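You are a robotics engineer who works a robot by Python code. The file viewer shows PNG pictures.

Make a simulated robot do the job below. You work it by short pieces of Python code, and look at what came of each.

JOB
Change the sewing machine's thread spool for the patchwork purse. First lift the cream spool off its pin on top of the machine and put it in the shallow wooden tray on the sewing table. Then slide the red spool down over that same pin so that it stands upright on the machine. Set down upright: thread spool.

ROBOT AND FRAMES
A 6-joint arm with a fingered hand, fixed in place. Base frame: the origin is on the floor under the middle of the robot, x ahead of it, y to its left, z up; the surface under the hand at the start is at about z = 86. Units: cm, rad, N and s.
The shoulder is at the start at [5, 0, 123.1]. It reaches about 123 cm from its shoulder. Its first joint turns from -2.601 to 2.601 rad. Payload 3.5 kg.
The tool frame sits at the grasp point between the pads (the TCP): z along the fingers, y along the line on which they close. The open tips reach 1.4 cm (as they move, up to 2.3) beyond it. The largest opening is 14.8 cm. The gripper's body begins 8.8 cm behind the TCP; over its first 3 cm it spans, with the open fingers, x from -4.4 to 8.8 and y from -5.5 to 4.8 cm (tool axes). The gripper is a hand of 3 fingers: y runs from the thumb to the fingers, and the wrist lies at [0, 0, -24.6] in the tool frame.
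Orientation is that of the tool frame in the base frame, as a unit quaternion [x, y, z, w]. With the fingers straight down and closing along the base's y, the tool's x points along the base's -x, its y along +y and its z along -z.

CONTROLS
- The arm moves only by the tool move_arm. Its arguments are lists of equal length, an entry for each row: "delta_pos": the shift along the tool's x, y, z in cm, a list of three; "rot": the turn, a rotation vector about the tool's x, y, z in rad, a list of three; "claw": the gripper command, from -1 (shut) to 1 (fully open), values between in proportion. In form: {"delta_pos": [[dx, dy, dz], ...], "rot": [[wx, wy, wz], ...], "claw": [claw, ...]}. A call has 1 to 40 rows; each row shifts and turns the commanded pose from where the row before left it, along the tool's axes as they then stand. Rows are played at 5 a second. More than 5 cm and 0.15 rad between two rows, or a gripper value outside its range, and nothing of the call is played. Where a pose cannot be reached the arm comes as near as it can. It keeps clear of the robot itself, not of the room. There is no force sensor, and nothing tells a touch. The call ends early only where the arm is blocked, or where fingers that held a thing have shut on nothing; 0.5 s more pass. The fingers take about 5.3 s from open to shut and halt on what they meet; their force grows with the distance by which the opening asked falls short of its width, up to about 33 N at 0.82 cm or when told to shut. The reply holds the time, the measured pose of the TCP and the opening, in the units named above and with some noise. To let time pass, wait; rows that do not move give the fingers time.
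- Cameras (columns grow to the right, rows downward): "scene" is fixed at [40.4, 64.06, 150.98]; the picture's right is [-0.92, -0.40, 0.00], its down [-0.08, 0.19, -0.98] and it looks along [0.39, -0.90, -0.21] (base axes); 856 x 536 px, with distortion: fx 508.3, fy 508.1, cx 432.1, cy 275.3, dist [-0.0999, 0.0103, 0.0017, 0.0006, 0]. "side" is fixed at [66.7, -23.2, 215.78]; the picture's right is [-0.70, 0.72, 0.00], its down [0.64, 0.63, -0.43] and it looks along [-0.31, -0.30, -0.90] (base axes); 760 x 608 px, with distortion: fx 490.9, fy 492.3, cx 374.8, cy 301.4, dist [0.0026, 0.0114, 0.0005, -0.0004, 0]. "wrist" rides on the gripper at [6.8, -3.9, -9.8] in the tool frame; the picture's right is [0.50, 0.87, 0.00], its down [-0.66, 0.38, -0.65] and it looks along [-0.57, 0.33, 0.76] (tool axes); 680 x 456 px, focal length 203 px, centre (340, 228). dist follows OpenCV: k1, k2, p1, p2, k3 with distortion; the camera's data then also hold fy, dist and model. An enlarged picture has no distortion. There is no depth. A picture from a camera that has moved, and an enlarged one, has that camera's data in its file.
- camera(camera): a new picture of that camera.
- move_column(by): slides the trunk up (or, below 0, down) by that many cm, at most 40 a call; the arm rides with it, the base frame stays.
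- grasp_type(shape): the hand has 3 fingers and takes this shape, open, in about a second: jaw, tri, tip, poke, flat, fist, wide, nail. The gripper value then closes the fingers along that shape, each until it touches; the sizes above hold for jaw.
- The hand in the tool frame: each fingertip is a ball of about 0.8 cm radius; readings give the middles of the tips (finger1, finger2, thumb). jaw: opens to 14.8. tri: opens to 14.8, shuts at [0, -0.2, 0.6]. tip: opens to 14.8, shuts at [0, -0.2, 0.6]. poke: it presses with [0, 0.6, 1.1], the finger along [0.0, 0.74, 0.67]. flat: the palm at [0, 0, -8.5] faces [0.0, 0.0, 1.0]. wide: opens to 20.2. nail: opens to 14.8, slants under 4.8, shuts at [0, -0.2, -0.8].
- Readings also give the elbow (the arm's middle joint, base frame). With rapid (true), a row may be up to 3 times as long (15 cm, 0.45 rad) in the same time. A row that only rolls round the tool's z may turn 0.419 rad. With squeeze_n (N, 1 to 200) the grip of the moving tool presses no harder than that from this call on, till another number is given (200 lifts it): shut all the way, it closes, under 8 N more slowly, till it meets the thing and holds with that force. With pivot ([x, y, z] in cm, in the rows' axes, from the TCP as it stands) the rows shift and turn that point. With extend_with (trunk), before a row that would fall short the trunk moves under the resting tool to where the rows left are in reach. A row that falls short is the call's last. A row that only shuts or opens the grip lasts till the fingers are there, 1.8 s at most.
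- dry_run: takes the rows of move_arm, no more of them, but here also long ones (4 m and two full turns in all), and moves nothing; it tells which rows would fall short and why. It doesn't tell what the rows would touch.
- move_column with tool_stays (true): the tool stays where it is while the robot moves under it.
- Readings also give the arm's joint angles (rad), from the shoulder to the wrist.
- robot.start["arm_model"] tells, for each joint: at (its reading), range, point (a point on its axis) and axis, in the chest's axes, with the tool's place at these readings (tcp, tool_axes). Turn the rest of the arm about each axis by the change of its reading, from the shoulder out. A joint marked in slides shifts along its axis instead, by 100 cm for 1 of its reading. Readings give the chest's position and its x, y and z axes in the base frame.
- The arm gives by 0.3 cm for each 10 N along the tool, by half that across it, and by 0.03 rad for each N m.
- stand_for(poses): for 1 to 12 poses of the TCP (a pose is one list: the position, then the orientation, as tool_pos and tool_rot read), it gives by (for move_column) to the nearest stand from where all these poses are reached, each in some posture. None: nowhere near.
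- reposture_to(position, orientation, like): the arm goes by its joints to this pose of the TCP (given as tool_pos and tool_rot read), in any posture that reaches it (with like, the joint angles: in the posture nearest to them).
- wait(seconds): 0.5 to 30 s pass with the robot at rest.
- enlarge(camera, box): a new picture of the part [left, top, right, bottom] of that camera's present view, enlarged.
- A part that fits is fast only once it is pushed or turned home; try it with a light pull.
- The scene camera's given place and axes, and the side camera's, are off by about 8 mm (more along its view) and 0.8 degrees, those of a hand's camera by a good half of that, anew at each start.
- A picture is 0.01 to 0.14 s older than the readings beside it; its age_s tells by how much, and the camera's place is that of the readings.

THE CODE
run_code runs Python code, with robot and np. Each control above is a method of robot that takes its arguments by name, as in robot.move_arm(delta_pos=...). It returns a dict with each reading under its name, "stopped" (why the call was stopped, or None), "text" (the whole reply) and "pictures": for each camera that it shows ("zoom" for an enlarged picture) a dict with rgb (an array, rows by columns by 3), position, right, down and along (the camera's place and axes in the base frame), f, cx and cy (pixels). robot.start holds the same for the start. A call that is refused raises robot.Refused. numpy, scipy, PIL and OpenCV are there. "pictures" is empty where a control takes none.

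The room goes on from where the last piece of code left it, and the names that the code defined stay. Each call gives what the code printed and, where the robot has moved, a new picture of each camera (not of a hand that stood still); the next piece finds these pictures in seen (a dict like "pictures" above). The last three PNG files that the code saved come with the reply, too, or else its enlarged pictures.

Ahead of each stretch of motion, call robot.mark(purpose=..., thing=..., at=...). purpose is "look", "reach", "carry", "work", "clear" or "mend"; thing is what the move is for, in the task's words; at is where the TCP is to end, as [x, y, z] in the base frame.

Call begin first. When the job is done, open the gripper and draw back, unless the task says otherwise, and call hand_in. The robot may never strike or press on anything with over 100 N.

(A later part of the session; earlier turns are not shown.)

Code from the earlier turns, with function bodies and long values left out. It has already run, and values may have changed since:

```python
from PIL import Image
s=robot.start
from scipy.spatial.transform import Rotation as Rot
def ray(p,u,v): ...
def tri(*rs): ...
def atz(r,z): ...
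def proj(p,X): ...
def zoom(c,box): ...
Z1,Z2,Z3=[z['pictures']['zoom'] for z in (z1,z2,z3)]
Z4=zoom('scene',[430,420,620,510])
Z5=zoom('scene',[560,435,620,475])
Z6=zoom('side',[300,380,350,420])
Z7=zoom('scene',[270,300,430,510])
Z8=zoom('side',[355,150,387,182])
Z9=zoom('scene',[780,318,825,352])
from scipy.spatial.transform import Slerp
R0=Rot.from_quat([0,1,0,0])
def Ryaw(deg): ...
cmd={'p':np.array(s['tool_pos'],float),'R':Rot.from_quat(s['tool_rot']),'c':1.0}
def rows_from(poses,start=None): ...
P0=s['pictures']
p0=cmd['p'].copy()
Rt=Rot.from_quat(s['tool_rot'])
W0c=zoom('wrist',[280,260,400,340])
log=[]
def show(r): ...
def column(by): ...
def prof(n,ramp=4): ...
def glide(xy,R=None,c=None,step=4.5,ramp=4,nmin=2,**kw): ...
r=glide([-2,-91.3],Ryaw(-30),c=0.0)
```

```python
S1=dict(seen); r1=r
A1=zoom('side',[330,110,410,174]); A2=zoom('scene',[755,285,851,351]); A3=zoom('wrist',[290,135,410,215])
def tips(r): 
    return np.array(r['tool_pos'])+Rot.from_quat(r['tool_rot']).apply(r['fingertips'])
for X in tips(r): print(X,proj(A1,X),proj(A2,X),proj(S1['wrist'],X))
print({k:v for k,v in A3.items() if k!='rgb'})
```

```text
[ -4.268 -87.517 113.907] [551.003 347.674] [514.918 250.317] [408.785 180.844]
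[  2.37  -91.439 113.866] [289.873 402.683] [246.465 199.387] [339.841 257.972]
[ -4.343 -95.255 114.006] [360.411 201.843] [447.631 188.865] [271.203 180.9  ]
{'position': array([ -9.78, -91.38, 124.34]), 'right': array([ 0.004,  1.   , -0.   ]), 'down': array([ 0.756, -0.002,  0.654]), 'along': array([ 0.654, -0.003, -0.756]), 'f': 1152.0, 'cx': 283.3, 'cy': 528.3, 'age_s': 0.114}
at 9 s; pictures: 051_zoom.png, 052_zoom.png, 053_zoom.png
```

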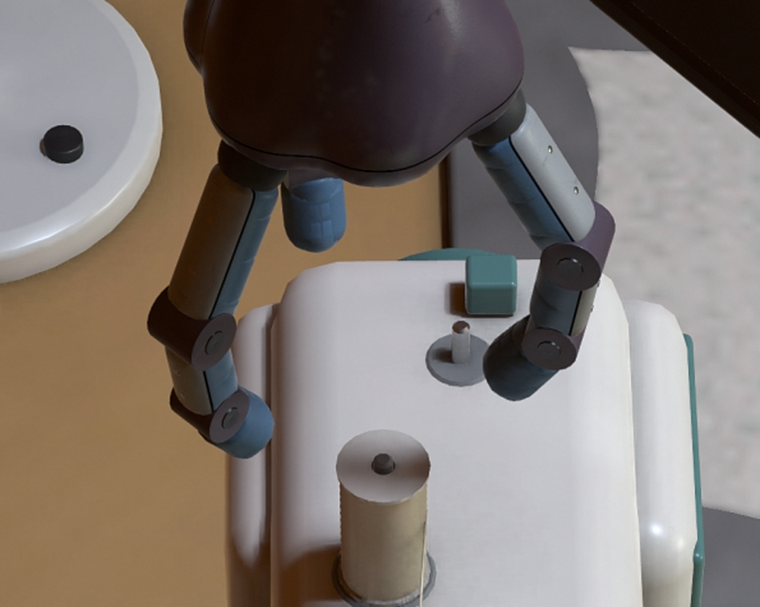

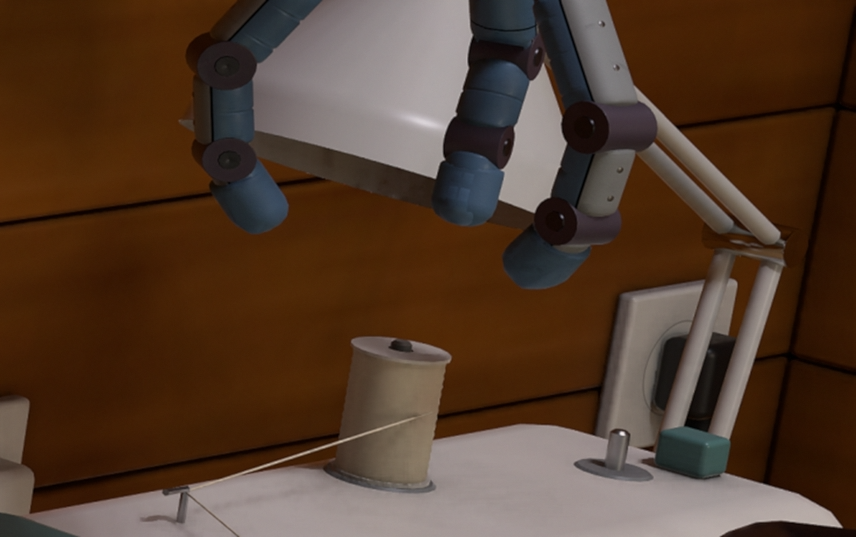

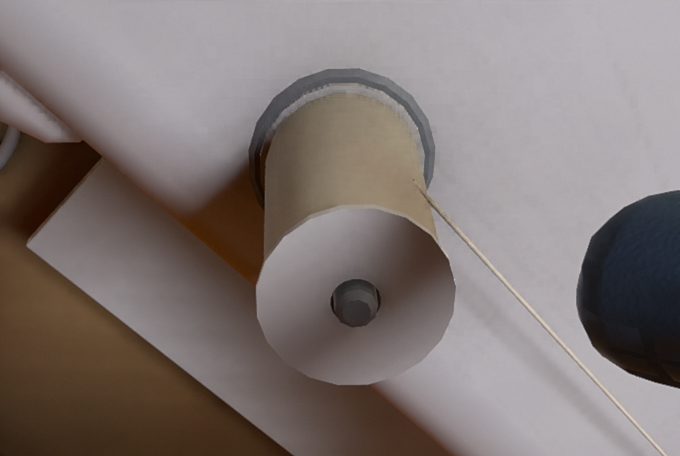

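```python
from scipy.optimize import least_squares
Wpos=np.array([6.8,-3.9,-9.8]); 
w0=P0['wrist']; Wax=R0.inv().apply(np.array([w0['right'],w0['down'],w0['along']]))
def orth(A):
    U,_,V=np.linalg.svd(A); return U@V
Wax=orth(Wax)
NOM={c:(P0[c]['position'],orth(np.array([P0[c]['right'],P0[c]['down'],P0[c]['along']]))) for c in('scene','side')}
NOM['wrist']=(Wpos,Wax)
def nrm(p,u,v):
    o,d=ray(p,u,v); A=np.array([p['right'],p['down'],p['along']]); q=np.linalg.solve(A.T,d); return q[:2]/q[2]
poses={'0':(np.array([88.22,-3.5,98.52]),R0),'1':(np.array([-2.01,-91.31,114.52]),Ryaw(-30))}
obs=[] # cam,pose,point,xy,sigma_cm
def ob(cam,pose,pt,p,u,v,sg=0.04): obs.append((cam,pose,pt,nrm(p,u,v),sg))
pts={}
def T(pose,t): return ('T',pose,np.array(t))
ft=s['fingertips']
for t,uv in zip(ft,[(470,470),(300,419),(475,357)]): ob('scene','0',T('0',t),Z7,*uv,.15)
for t,uv in zip([ft[1]],[(331,176)]): ob('wrist','0',T('0',t),W0c,*uv,.15)
ft=r1['fingertips']
for t,uv in zip(ft,[(514,370),(246,428),(314,222)]): ob('side','1',T('1',t),A1,*uv,.12)
for t,uv in zip(ft,[(533,260),(259,205),(464,196)]): ob('scene','1',T('1',t),A2,*uv,.12)
for t,uv in zip(ft,[(407,183.5),(338,266),(267,185.5)]): ob('wrist','1',T('1',t),S1['wrist'],*uv,.12)
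pts['ctop']=[-2,-91,108.7]; ob('side','1','ctop',Z8,370,197);ob('scene','1','ctop',Z9,401,178);ob('wrist','1','ctop',A3,355.5,301)
pts['cbase']=[-2,-91,104]; ob('side','1','cbase',Z8,371,375,.06);ob('scene','1','cbase',Z9,362,409,.06);ob('wrist','1','cbase',A3,342.5,166,.08)
pts['pin']=[-2,-91,109]; ob('side','1','pin',Z8,370,186);ob('scene','1','pin',Z9,402,162);ob('wrist','1','pin',A3,357,313)
pts['wind']=[-9.8,-95.6,105.4]; ob('side','1','wind',A1,461,326);ob('scene','1','wind',A2,620,432);ob('wrist','1','wind',S1['wrist'],288.5,63,.1)
pts['rtop']=[50,-58,80]; ob('side','1','rtop',Z6,384,267);ob('scene','1','rtop',Z5,407.5,180)
pts['rbot']=[50,-58,76]; ob('side','1','rbot',Z6,405,331,.08);ob('scene','1','rbot',Z5,393,384,.08)
for n,a,b in [('btop',(288,442),(201,218)),('c1',(316,207),(477,208)),('c2',(438,270),(497,323)),('c3',(290,563),(66,297)),('c4',(160,488),(83,186)),('bob1',(332,269),(417,246)),('bob2',(306,316),(347,242)),('bob3',(280,364),(278,239))]:
    pts[n]=tri(ray(Z2,*a),ray(Z4,*b))[0]; sg=.15 if n[0]=='c' else .06
    ob('side','1',n,Z2,*a,sg); ob('scene','1',n,Z4,*b,sg)
cams=['scene','side','wrist']
vert=[('ctop','cbase'),('pin','cbase'),('rtop','rbot')]
def unpack(x):
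    C={}
    for i,c in enumerate(cams):
        C[c]=(NOM[c][0]+x[6*i:6*i+3],Rot.from_rotvec(x[6*i+3:6*i+6]).apply(NOM[c][1]))
    k=18;Pz={}
    for n,(p,R) in poses.items():
        Pz[n]=(p+x[k:k+3],Rot.from_rotvec(x[k+3:k+6])*R);k+=6
    X={n:x[k+3*i:k+3*i+3] for i,n in enumerate(pts)}
    return C,Pz,X
def camof(C,Pz,c,pose):
    o,A=C[c]
    if c=='wrist':
        p,R=Pz[pose] if isinstance(pose,str) else pose; return p+R.apply(o),R.apply(A)
    return o,A
def resid(x):
    C,Pz,X=unpack(x); out=[]
    for c,pose,pt,xy,sg in obs:
        o,A=camof(C,Pz,c,pose)
        Q=X[pt] if isinstance(pt,str) else Pz[pt[1]][0]+Pz[pt[1]][1].apply(X[pt[2]] if isinstance(pt[2],str) else pt[2])
        q=A@(Q-o); out+=list((q[:2]-xy*q[2])/sg)
    for i,c in enumerate(cams):
        k=.55 if c=='wrist' else 1
        out+=list(x[6*i:6*i+3]/(.6*k))+list(x[6*i+3:6*i+6]/(.009*k))
    k=18
    for n in poses: out+=list(x[k:k+3]/.05)+list(x[k+3:k+6]/.002);k+=6
    for a,b in vert: out+=list((X[a]-X[b])[:2]/.03)
    return np.array(out)
def solve(verbose=True):
    global C,Pz,X
    x0=np.r_[np.zeros(18+6*len(poses)),np.concatenate([np.array(v,float) for v in pts.values()])]
    so=least_squares(resid,x0,loss='soft_l1',x_scale='jac')
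    C,Pz,X=unpack(so.x); sd=np.sqrt(np.diag(np.linalg.inv(so.jac.T@so.jac)))
    print(so.x[:18].reshape(3,6))
    k=18+6*len(poses)
    for i,n in enumerate(X): print(n,X[n],sd[k+3*i:k+3*i+3])
    rs=resid(so.x)
    for i,o in enumerate(obs):
        if np.abs(rs[2*i:2*i+2]).max()>1.8: print('res',o[0],o[1],o[2],rs[2*i:2*i+2]*o[4])
solve()
A4=zoom('wrist',[410,255,485,325])
```

```text
[[ 0.122  1.453 -0.007 -0.003  0.003  0.005]
 [-0.376  0.148  0.23   0.001  0.004 -0.005]
 [ 0.191 -0.026  0.29   0.001  0.004  0.003]]
ctop [ -1.874 -90.205 109.606] [0.08  0.084 0.097]
cbase [ -1.87  -90.202 104.966] [0.081 0.085 0.107]
pin [ -1.861 -90.201 109.913] [0.08  0.084 0.096]
wind [ -9.659 -94.506 106.319] [0.097 0.124 0.115]
rtop [ 49.881 -57.593  80.455] [0.126 0.425 0.269]
rbot [ 49.879 -57.593  75.821] [0.129 0.427 0.295]
btop [ 75.594 -42.257  80.934] [0.206 0.531 0.362]
c1 [ 62.447 -54.127  78.176] [0.19  0.523 0.383]
c2 [ 59.04  -43.52   78.082] [0.193 0.491 0.385]
c3 [ 81.289 -36.365  77.982] [0.274 0.574 0.451]
c4 [ 84.682 -47.223  77.954] [0.253 0.605 0.449]
bob1 [ 64.876 -49.724  77.61 ] [0.167 0.499 0.34 ]
bob2 [ 68.718 -48.573  77.542] [0.178 0.515 0.353]
bob3 [ 72.524 -47.399  77.433] [0.191 0.532 0.366]
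res wrist 1 ('T', '1', array([3.86, 2.17, 0.61])) [-0.048  0.275]
at 9 s; pictures: 054_zoom.png
```

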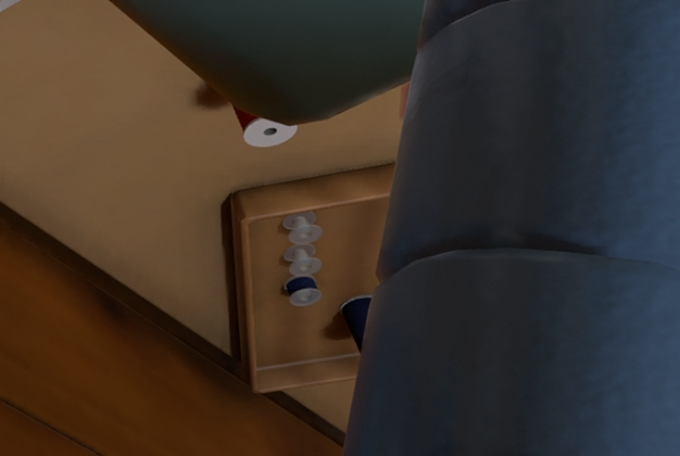

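```python
for n,uv,sg in [('rtop',(270,131),.08),('bob1',(305,235),.1),('bob2',(305,267),.1),('bob3',(305,298),.1),('c1',(243,221),.25),('c4',(255,390),.25)]:
    ob('wrist','1',n,A4,*uv,sg)
level=[('c1','c2',.1),('c2','c3',.1),('c3','c4',.1),('c4','c1',.1),('bob1','bob3',.03),('bob1','bob2',.03)]
resid0=resid
def resid(x):
    C,Pz,X=unpack(x)
    return np.r_[resid0(x),[(X[a][2]-X[b][2])/sg for a,b,sg in level]]
solve()
```

```text
[[ 0.074  1.446  0.062 -0.002  0.004  0.006]
 [-0.323  0.218  0.275  0.002  0.005 -0.003]
 [ 0.277 -0.016  0.314 -0.001  0.     0.007]]
ctop [ -1.869 -90.195 109.607] [0.08  0.084 0.096]
cbase [ -1.864 -90.192 104.97 ] [0.081 0.085 0.106]
pin [ -1.856 -90.191 109.914] [0.08  0.084 0.095]
wind [ -9.656 -94.507 106.319] [0.097 0.118 0.113]
rtop [ 49.849 -57.404  80.558] [0.119 0.296 0.188]
rbot [ 49.847 -57.405  75.924] [0.122 0.298 0.217]
btop [ 75.519 -42.041  81.055] [0.173 0.376 0.255]
c1 [ 62.416 -54.086  78.12 ] [0.183 0.389 0.264]
c2 [ 58.99  -43.364  78.127] [0.176 0.358 0.267]
c3 [ 81.196 -36.141  78.118] [0.225 0.4   0.272]
c4 [ 84.593 -46.988  78.108] [0.211 0.423 0.271]
bob1 [ 64.828 -49.559  77.648] [0.148 0.351 0.241]
bob2 [ 68.654 -48.362  77.648] [0.155 0.361 0.241]
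bob3 [ 72.445 -47.14   77.642] [0.163 0.372 0.243]
res wrist 1 ('T', '1', array([3.86, 2.17, 0.61])) [-0.07   0.284]
at 9 s; pictures: none, as the robot has not moved
```

```python
robot.mark(purpose='reach',thing='cream spool',at=[-1.87,-90.2,108.5])
r=glide([-1.87,-90.2],c=-0.25,nmin=3)
r=column(-6.0); r2=r
B1=zoom('side',[345,140,395,180]); B2=zoom('scene',[770,312,830,352]); B3=zoom('wrist',[265,180,415,280])
```

```text
{'stopped': None, 'clock': 10.5, 'tool_pos': [-1.81, -90.33, 114.54], 'tool_rot': [0.26, 0.966, -0.001, 0.001], 'width': 5.22, 'fingertips': [[2.68, 1.54, 0.48], [-2.71, 1.5, 0.48], [0.06, -3.24, 0.51]], 'joint angles': [1.646, 0.0, 0.213, 0.251, 0.0, -1.571, -2.691], 'chest position': [-0.16, 0.08, 139.19]}
{'stopped': None, 'clock': 11.7, 'tool_pos': [-1.9, -90.16, 108.45], 'tool_rot': [0.26, 0.966, 0.0, 0.0], 'width': 5.49, 'fingertips': [[3.08, 1.84, 0.59], [-3.07, 1.83, 0.57], [0.01, -3.66, 0.6]], 'joint angles': [1.646, 0.0, 0.213, 0.251, 0.0, -1.571, -2.691], 'chest position': [-0.1, -0.07, 133.12]}
at 12 s; pictures: scene, wrist, side, 057_zoom.png, 058_zoom.png, 059_zoom.png
```

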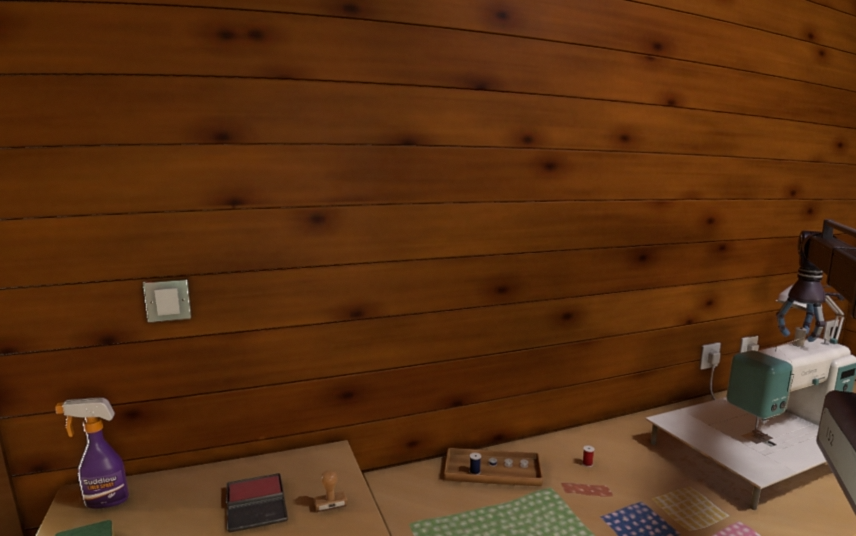

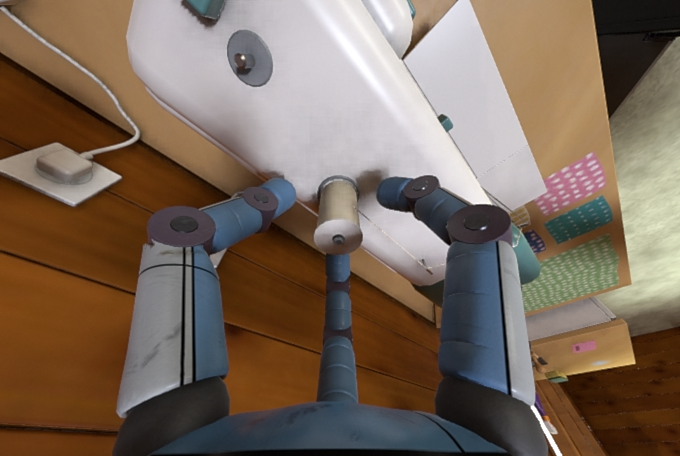

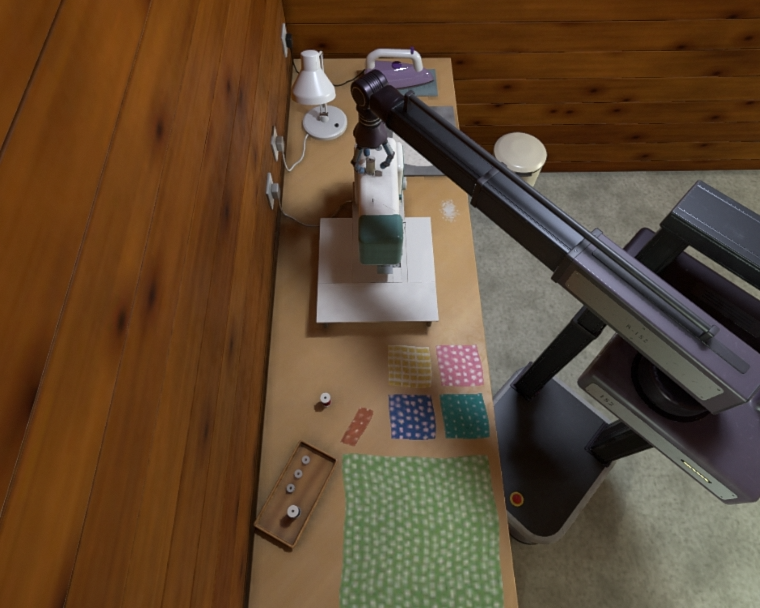

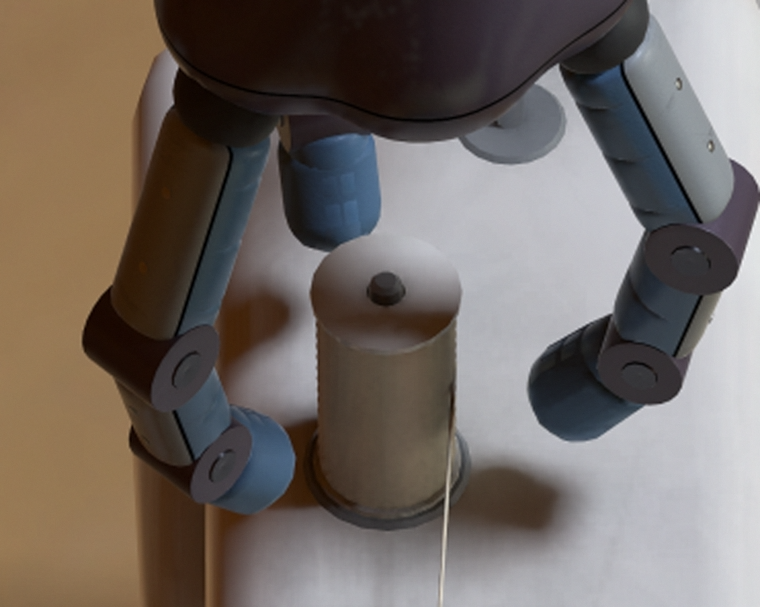

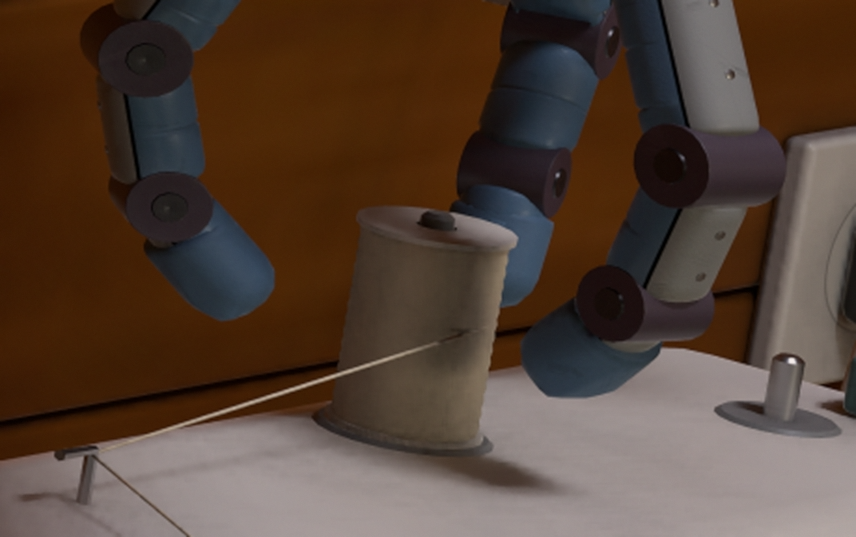

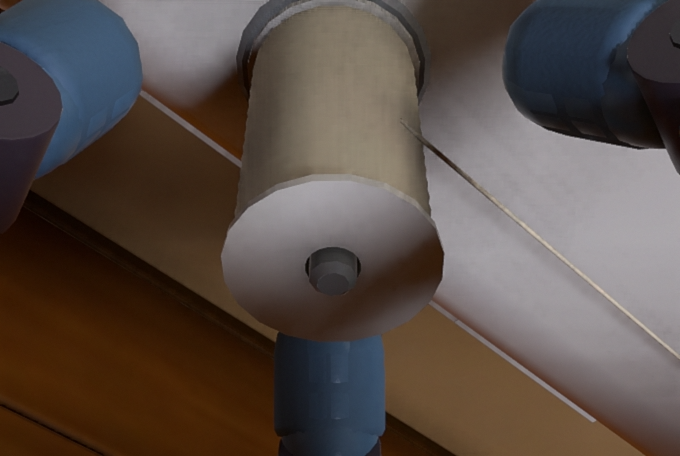

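```python
WB=[265,165,415,265]
B4=zoom('wrist',WB); B5=zoom('wrist',[190,20,310,100])
def grip(c,n=1,**kw):
    r=robot.move_arm(delta_pos=[[0,0,0]]*n,rot=[[0,0,0]]*n,claw=[c]*n,**kw); cmd['c']=c; return show(r)
r=grip(-1,squeeze_n=7); r3=r; print(r['text'])
C1=zoom('side',[345,140,395,180]); C2=zoom('scene',[770,312,830,352]); C3=zoom('wrist',WB)
def side_by(name,*ps):
    h=max(p['rgb'].shape[0] for p in ps)
    Image.fromarray(np.hstack([np.pad(np.asarray(p['rgb'],np.uint8),((0,h-p['rgb'].shape[0]),(0,0),(0,0))) for p in ps])).save(name)
side_by('a.png',B4,B5); side_by('b.png',C1,C2); side_by('c.png',C3)
```

```text
{'stopped': None, 'clock': 13.5, 'tool_pos': [-1.9, -90.16, 108.46], 'tool_rot': [0.26, 0.966, 0.0, 0.0], 'width': 2.19, 'fingertips': [[1.7, 1.08, 0.59], [-1.78, 0.94, 0.58], [0.01, -1.74, 0.62]], 'joint angles': [1.646, 0.0, 0.213, 0.251, 0.0, -1.571, -2.691], 'chest position': [-0.1, -0.07, 133.13]}
clock: 13.5
tool_pos: [-1.9, -90.16, 108.46]
tool_rot: [0.26, 0.966, 0.0, 0.0]
width: 2.19
shape: jaw
fingertips: [[1.7, 1.08, 0.59], [-1.78, 0.94, 0.58], [0.01, -1.74, 0.62]]
joint angles: [1.646, 0.0, 0.213, 0.251, 0.0, -1.571, -2.691]
elbow: [-1.42, -80.33, 133.01]
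joints allow a turn about the tool's z of: [5.585, -0.175]
trunk travel left (down, up): [-84.6, 12.4]
chest position: [-0.1, -0.07, 133.13]
chest axes: [[1.0, 0.0, 0.0001], [0.0, 1.0, 0.0002], [-0.0001, -0.0002, 1.0]]
at 14 s; pictures: scene, wrist, side, a.png, b.png, c.png
```

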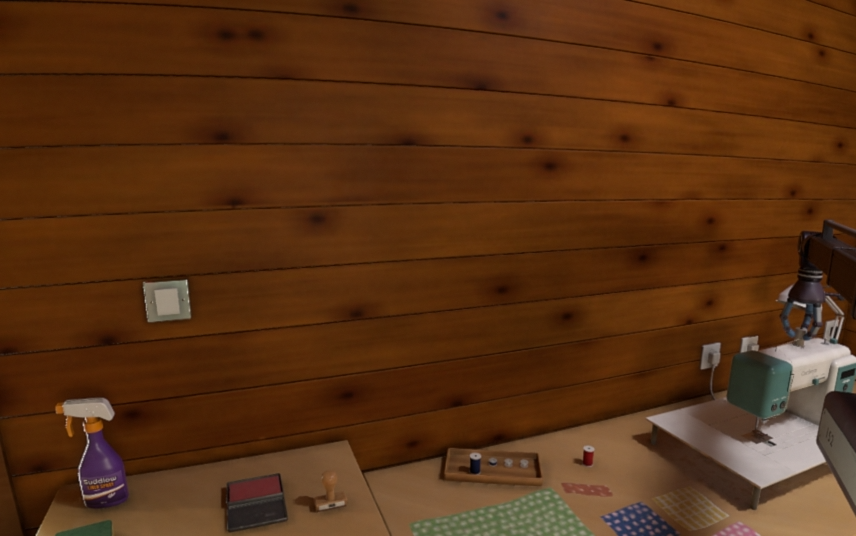

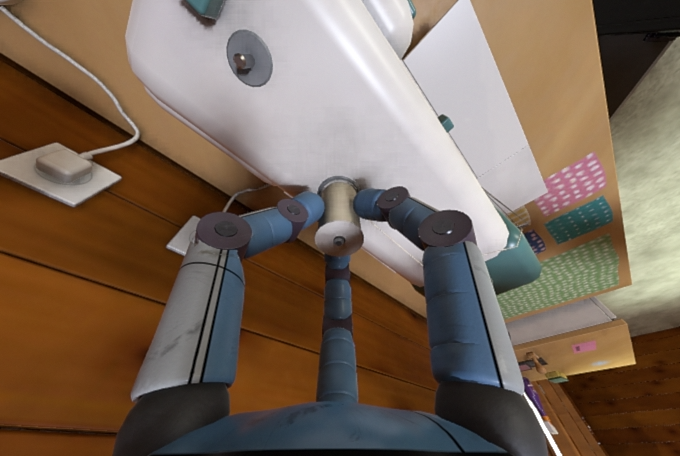

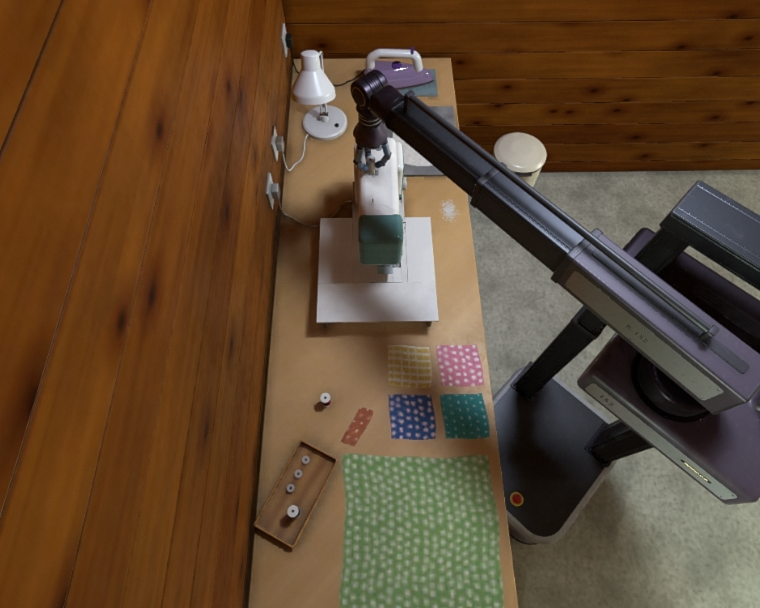

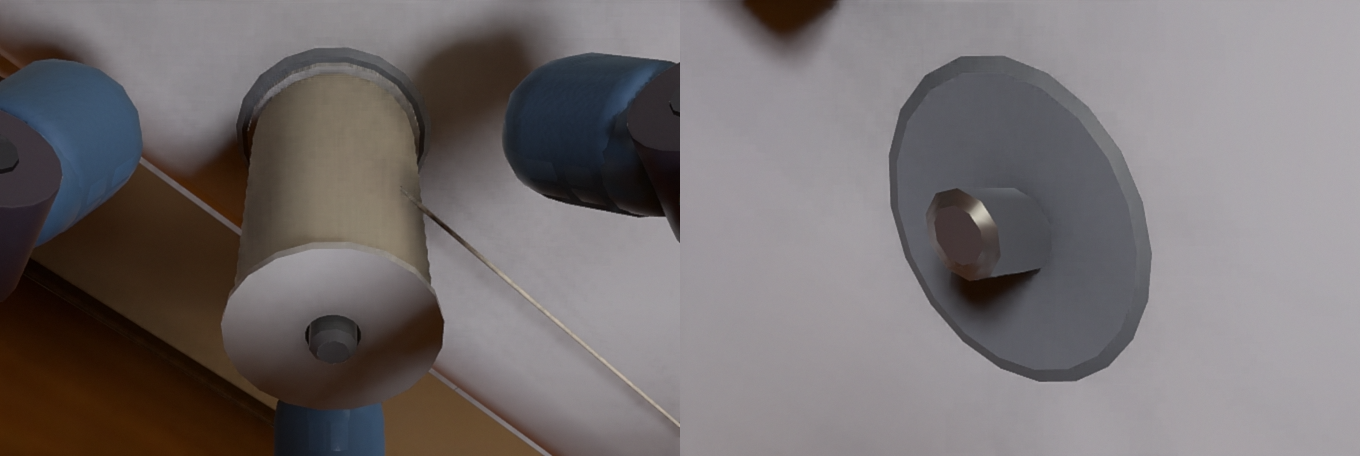

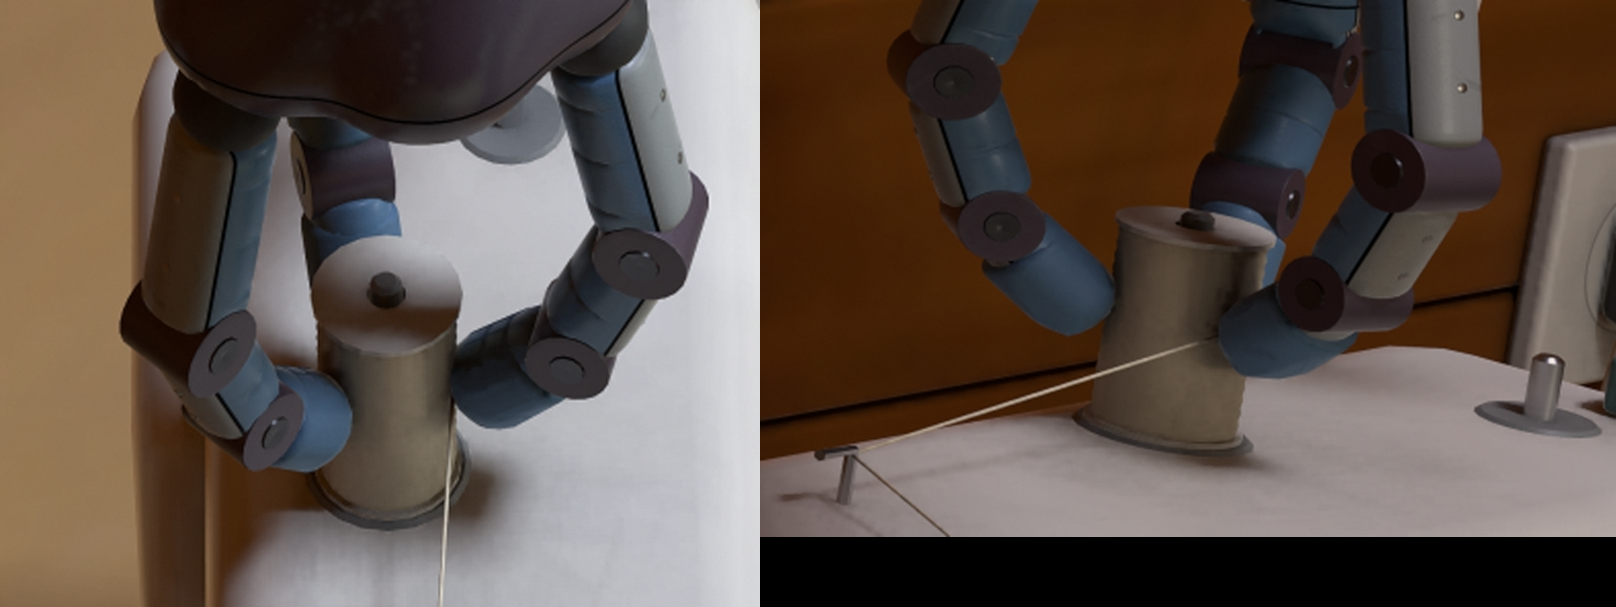

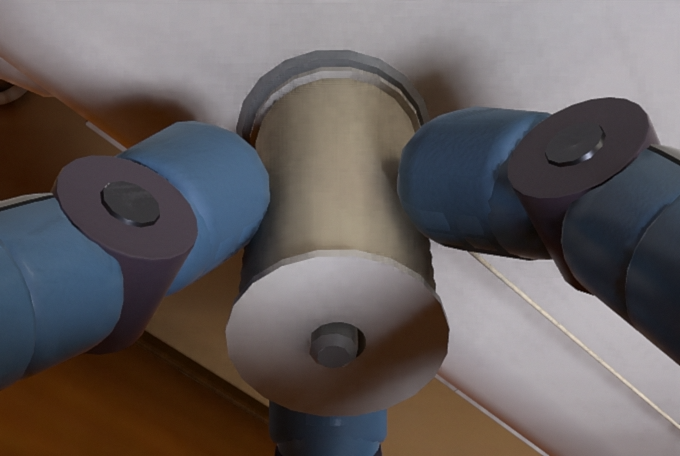

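```python
robot.mark(purpose='carry',thing='cream spool',at=[-1.87,-90.2,115.5])
r=column(7.0); r4=r
D1=zoom('side',[345,135,395,180]); D2=zoom('scene',[765,300,840,350]); D3=zoom('wrist',WB); D4=zoom('wrist',[280,130,400,210])
side_by('b.png',D1,D2); side_by('c.png',D3,D4)
```

```text
{'stopped': None, 'clock': 14.8, 'tool_pos': [-1.81, -90.33, 115.52], 'tool_rot': [0.26, 0.966, 0.0, 0.0], 'width': 2.2, 'fingertips': [[1.7, 1.08, 0.59], [-1.78, 0.94, 0.58], [0.01, -1.74, 0.62]], 'joint angles': [1.646, 0.0, 0.213, 0.251, 0.0, -1.571, -2.691], 'chest position': [0.06, 0.05, 140.13]}
at 15 s; pictures: scene, wrist, side, b.png, c.png
```

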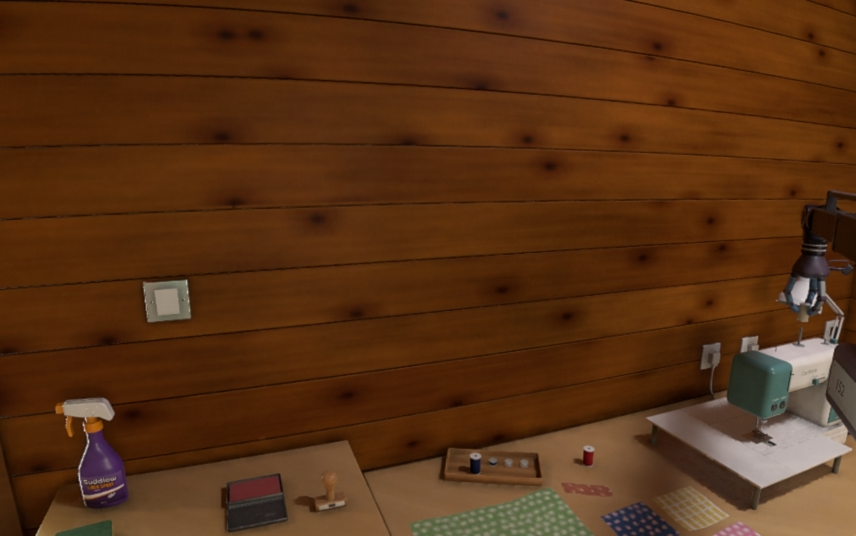

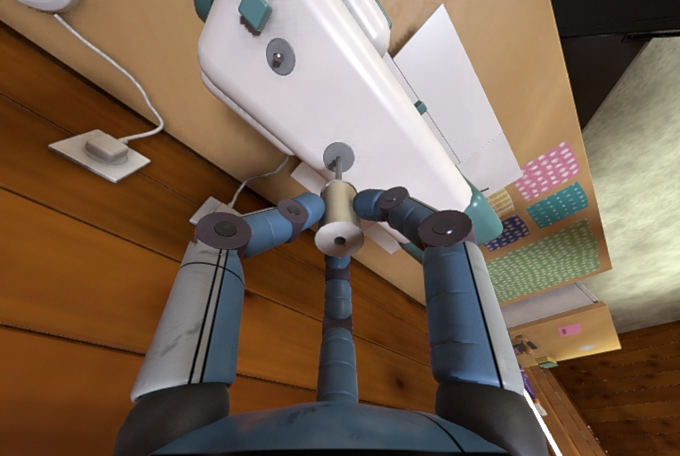

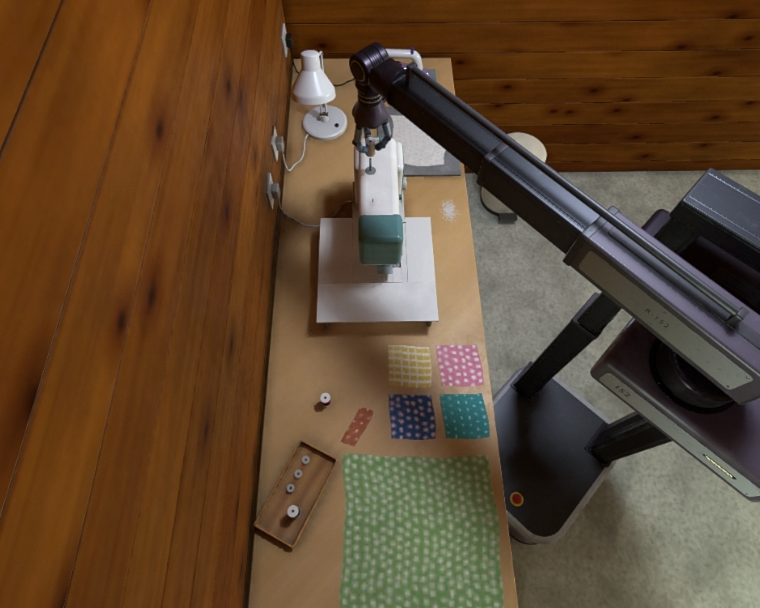

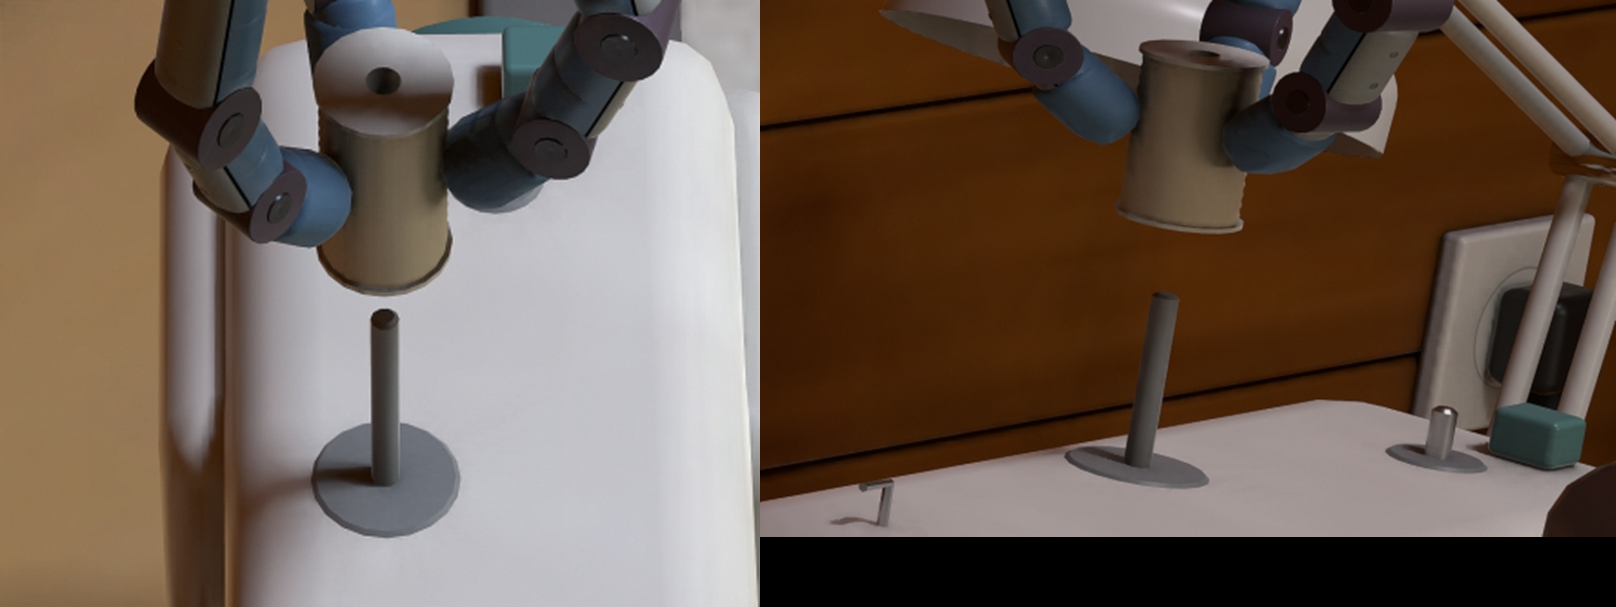

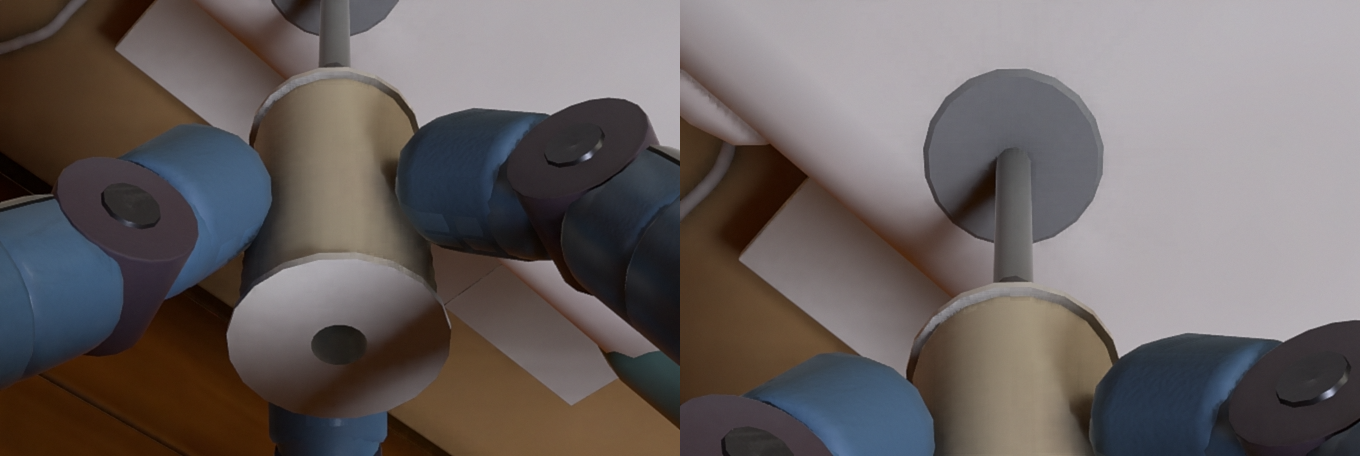

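```python
o,d=ray(seen['side'],590,372); cc=tri(ray(P0['side'],562,394),(o-[0,0,17],d))[0]; print('carriage corner',cc,(41.3-(cc[0]-cc[1]))/1.414)
assert 41.3-(cc[0]-cc[1])>3
robot.mark(purpose='carry',thing='cream spool',at=[67.65,-44.3,80.0])
r=glide([67.65,-44.3],Ryaw(18))
r=column(-31.0); r5=r
E1=zoom('scene',[435,405,555,490]); E2=zoom('wrist',[220,110,490,290]); E3=zoom('wrist',WB)
```

```text
carriage corner [ 13.233 -13.024 100.705] 10.638461137971557
{'stopped': None, 'clock': 20.0, 'tool_pos': [67.89, -44.53, 115.45], 'tool_rot': [-0.155, 0.988, 0.0, 0.004], 'width': 2.33, 'fingertips': [[1.67, 0.89, 0.45], [-1.79, 0.91, 0.6], [0.0, -1.76, 0.58]], 'joint angles': [0.616, 0.0, 0.148, 0.18, 0.003, -1.566, -2.499], 'chest position': [0.07, 0.06, 140.12]}
{'stopped': None, 'clock': 24.0, 'tool_pos': [67.72, -44.51, 84.48], 'tool_rot': [-0.154, 0.988, -0.001, -0.001], 'width': 2.38, 'fingertips': [[1.83, 0.88, 0.48], [-1.77, 0.87, 0.45], [0.0, -1.76, 0.58]], 'joint angles': [0.616, 0.0, 0.148, 0.18, -0.003, -1.571, -2.498], 'chest position': [0.08, 0.13, 109.16]}
at 24 s; pictures: scene, wrist, side, 076_zoom.png, 077_zoom.png, 078_zoom.png
```

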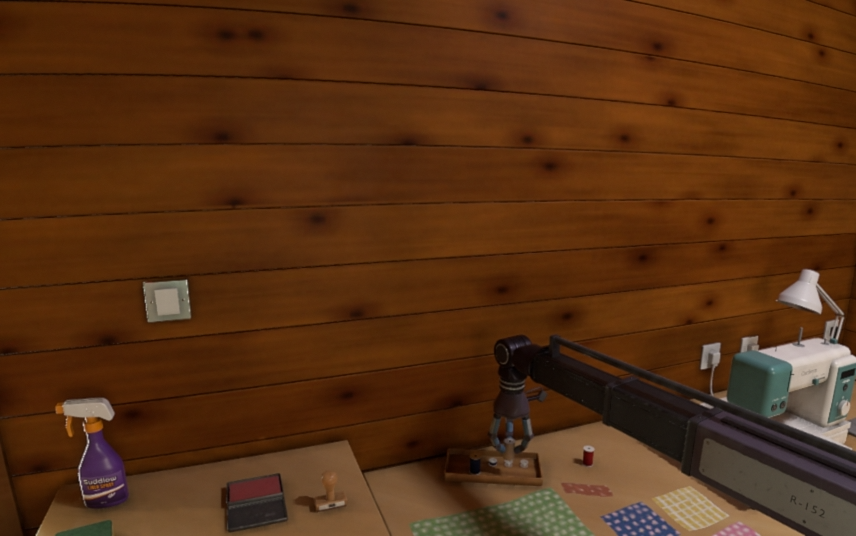

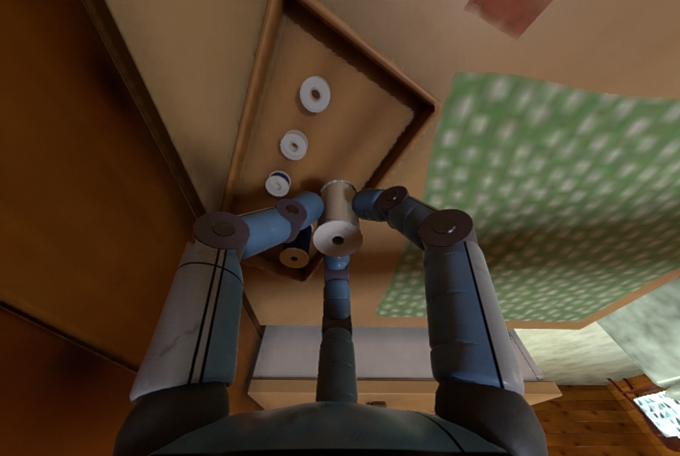

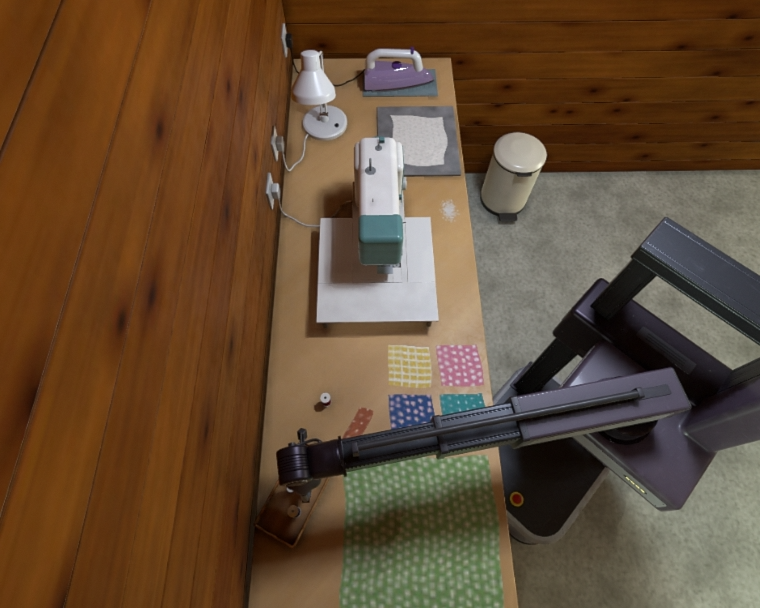

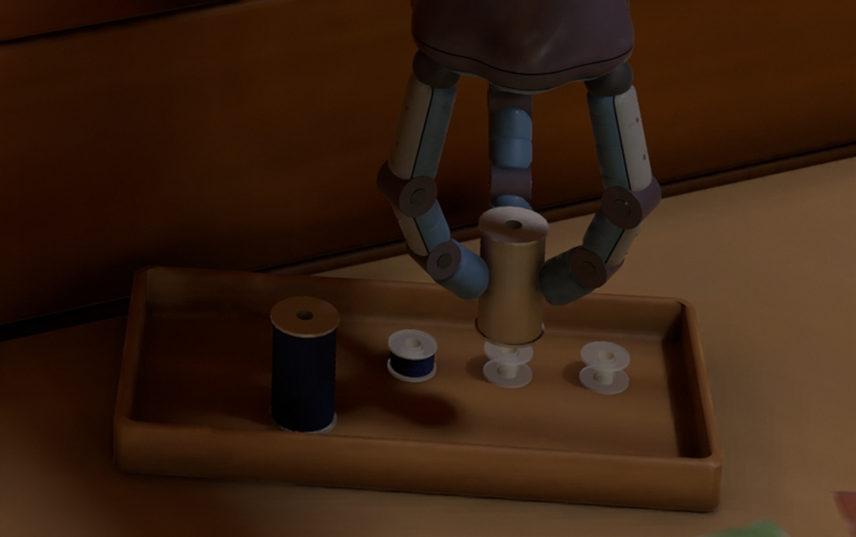

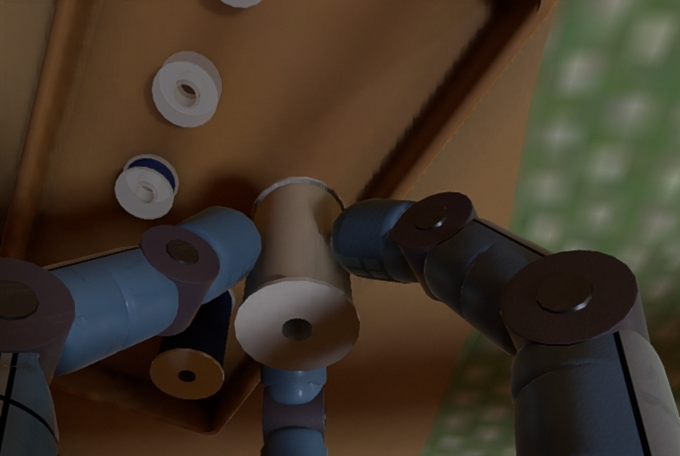

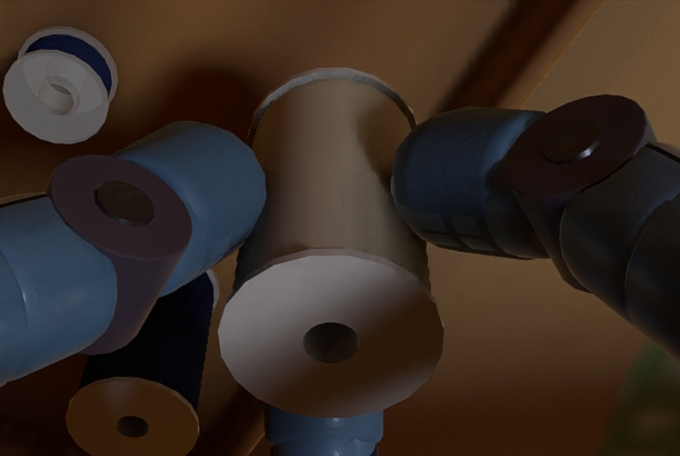

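```python
S5=dict(seen)
poses['2']=(np.array([-1.87,-90.22,108.48]),Ryaw(-30))
poses['4']=(np.array([-1.86,-90.24,115.49]),Ryaw(-30))
poses['5']=(np.array([67.72,-44.45,84.48]),Rot.from_quat(r5['tool_rot']))
ob('wrist','2','ctop',B4,333,334); ob('wrist','2','pin',B4,334,351.5); ob('wrist','2','wind',B5,278,236)
ob('wrist','4','cbase',D4,333,162,.05)
ft=r2['fingertips']
for t,uv in zip(ft,[(577,394),(248,466),(330,205)]): ob('side','2',T('2',t),B1,*uv,.12)
for t,uv in zip(ft[:2],[(565,354),(232,278)]): ob('scene','2',T('2',t),B2,*uv,.12)
pts['h4']=[0,0,-1.1]; 
ob('wrist','4',('T','4','h4'),D3,339.5,345);ob('side','4',('T','4','h4'),D1,383,80.5);ob('scene','4',('T','4','h4'),D2,444,54)
pts['h5']=[0,0,-1.1]; 
ob('wrist','5',('T','5','h5'),E3,331.5,342.5);ob('scene','5',('T','5','h5'),E1,513.5,224)
level.append(('h4','h5',.04))
ob('wrist','5','btop',E3,132,426);ob('scene','5','btop',E1,305,315.5)
ob('wrist','5','bob3',E3,56,98);ob('scene','5','bob3',E1,413,344)
ob('wrist','5','bob2',E2,185,96);ob('wrist','5','bob1',S5['wrist'],314,96.5,.06);ob('scene','5','bob1',E1,605,355.5)
ob('wrist','5','c2',S5['wrist'],438,105,.15)
solve()
F1=zoom('side',[355,150,387,182]);F2=zoom('scene',[780,318,825,352])
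```

```text
[[ 0.041  1.57  -0.064 -0.003  0.002  0.006]
 [-0.346  0.199  0.224  0.001  0.003 -0.005]
 [ 0.231  0.037  0.333 -0.002  0.004  0.012]]
ctop [ -1.875 -90.201 109.594] [0.058 0.066 0.075]
cbase [ -1.871 -90.2   104.956] [0.058 0.066 0.085]
pin [ -1.863 -90.196 109.9  ] [0.059 0.066 0.075]
wind [ -9.653 -94.488 106.314] [0.069 0.086 0.088]
rtop [ 49.922 -57.599  80.461] [0.064 0.086 0.101]
rbot [ 49.922 -57.601  75.826] [0.068 0.09  0.136]
btop [ 75.653 -42.255  80.945] [0.074 0.087 0.099]
c1 [ 62.518 -54.337  77.96 ] [0.141 0.188 0.145]
c2 [ 59.082 -43.645  77.958] [0.104 0.135 0.141]
c3 [ 81.357 -36.404  77.954] [0.146 0.17  0.147]
c4 [ 84.749 -47.286  77.946] [0.137 0.155 0.145]
bob1 [ 64.941 -49.807  77.49 ] [0.069 0.088 0.108]
bob2 [ 68.759 -48.608  77.493] [0.072 0.084 0.11 ]
bob3 [ 72.555 -47.409  77.476] [0.074 0.085 0.108]
h4 [-0.003  0.104 -1.205] [0.059 0.071 0.075]
h5 [ 0.007 -0.021 -1.223] [0.062 0.074 0.076]
res wrist 1 ('T', '1', array([3.86, 2.17, 0.61])) [-0.071  0.244]
at 24 s; pictures: 080_zoom.png, 081_zoom.png
```

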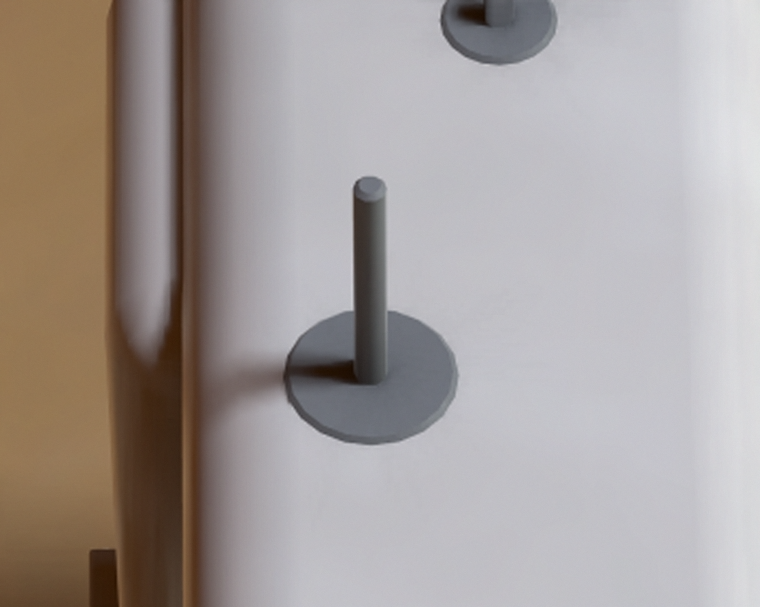

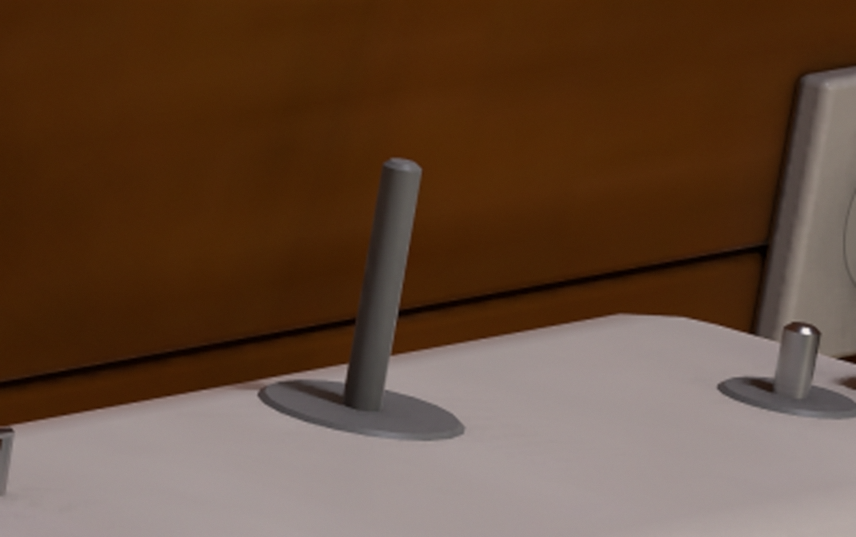

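```python
robot.mark(purpose='carry',thing='cream spool',at=[67.65,-44.3,79.72])
r=column(-4.78)
G1=zoom('scene',[480,440,540,485]); G3=zoom('wrist',WB)
```

```text
{'stopped': None, 'clock': 25.1, 'tool_pos': [67.69, -44.42, 79.81], 'tool_rot': [-0.154, 0.988, -0.002, -0.001], 'width': 2.39, 'fingertips': [[1.68, 0.92, 0.5], [-1.77, 0.87, 0.45], [0.0, -1.76, 0.58]], 'joint angles': [0.616, 0.0, 0.148, 0.18, -0.003, -1.569, -2.498], 'chest position': [0.0, 0.05, 104.28]}
at 25 s; pictures: scene, wrist, side, 083_zoom.png, 084_zoom.png
```

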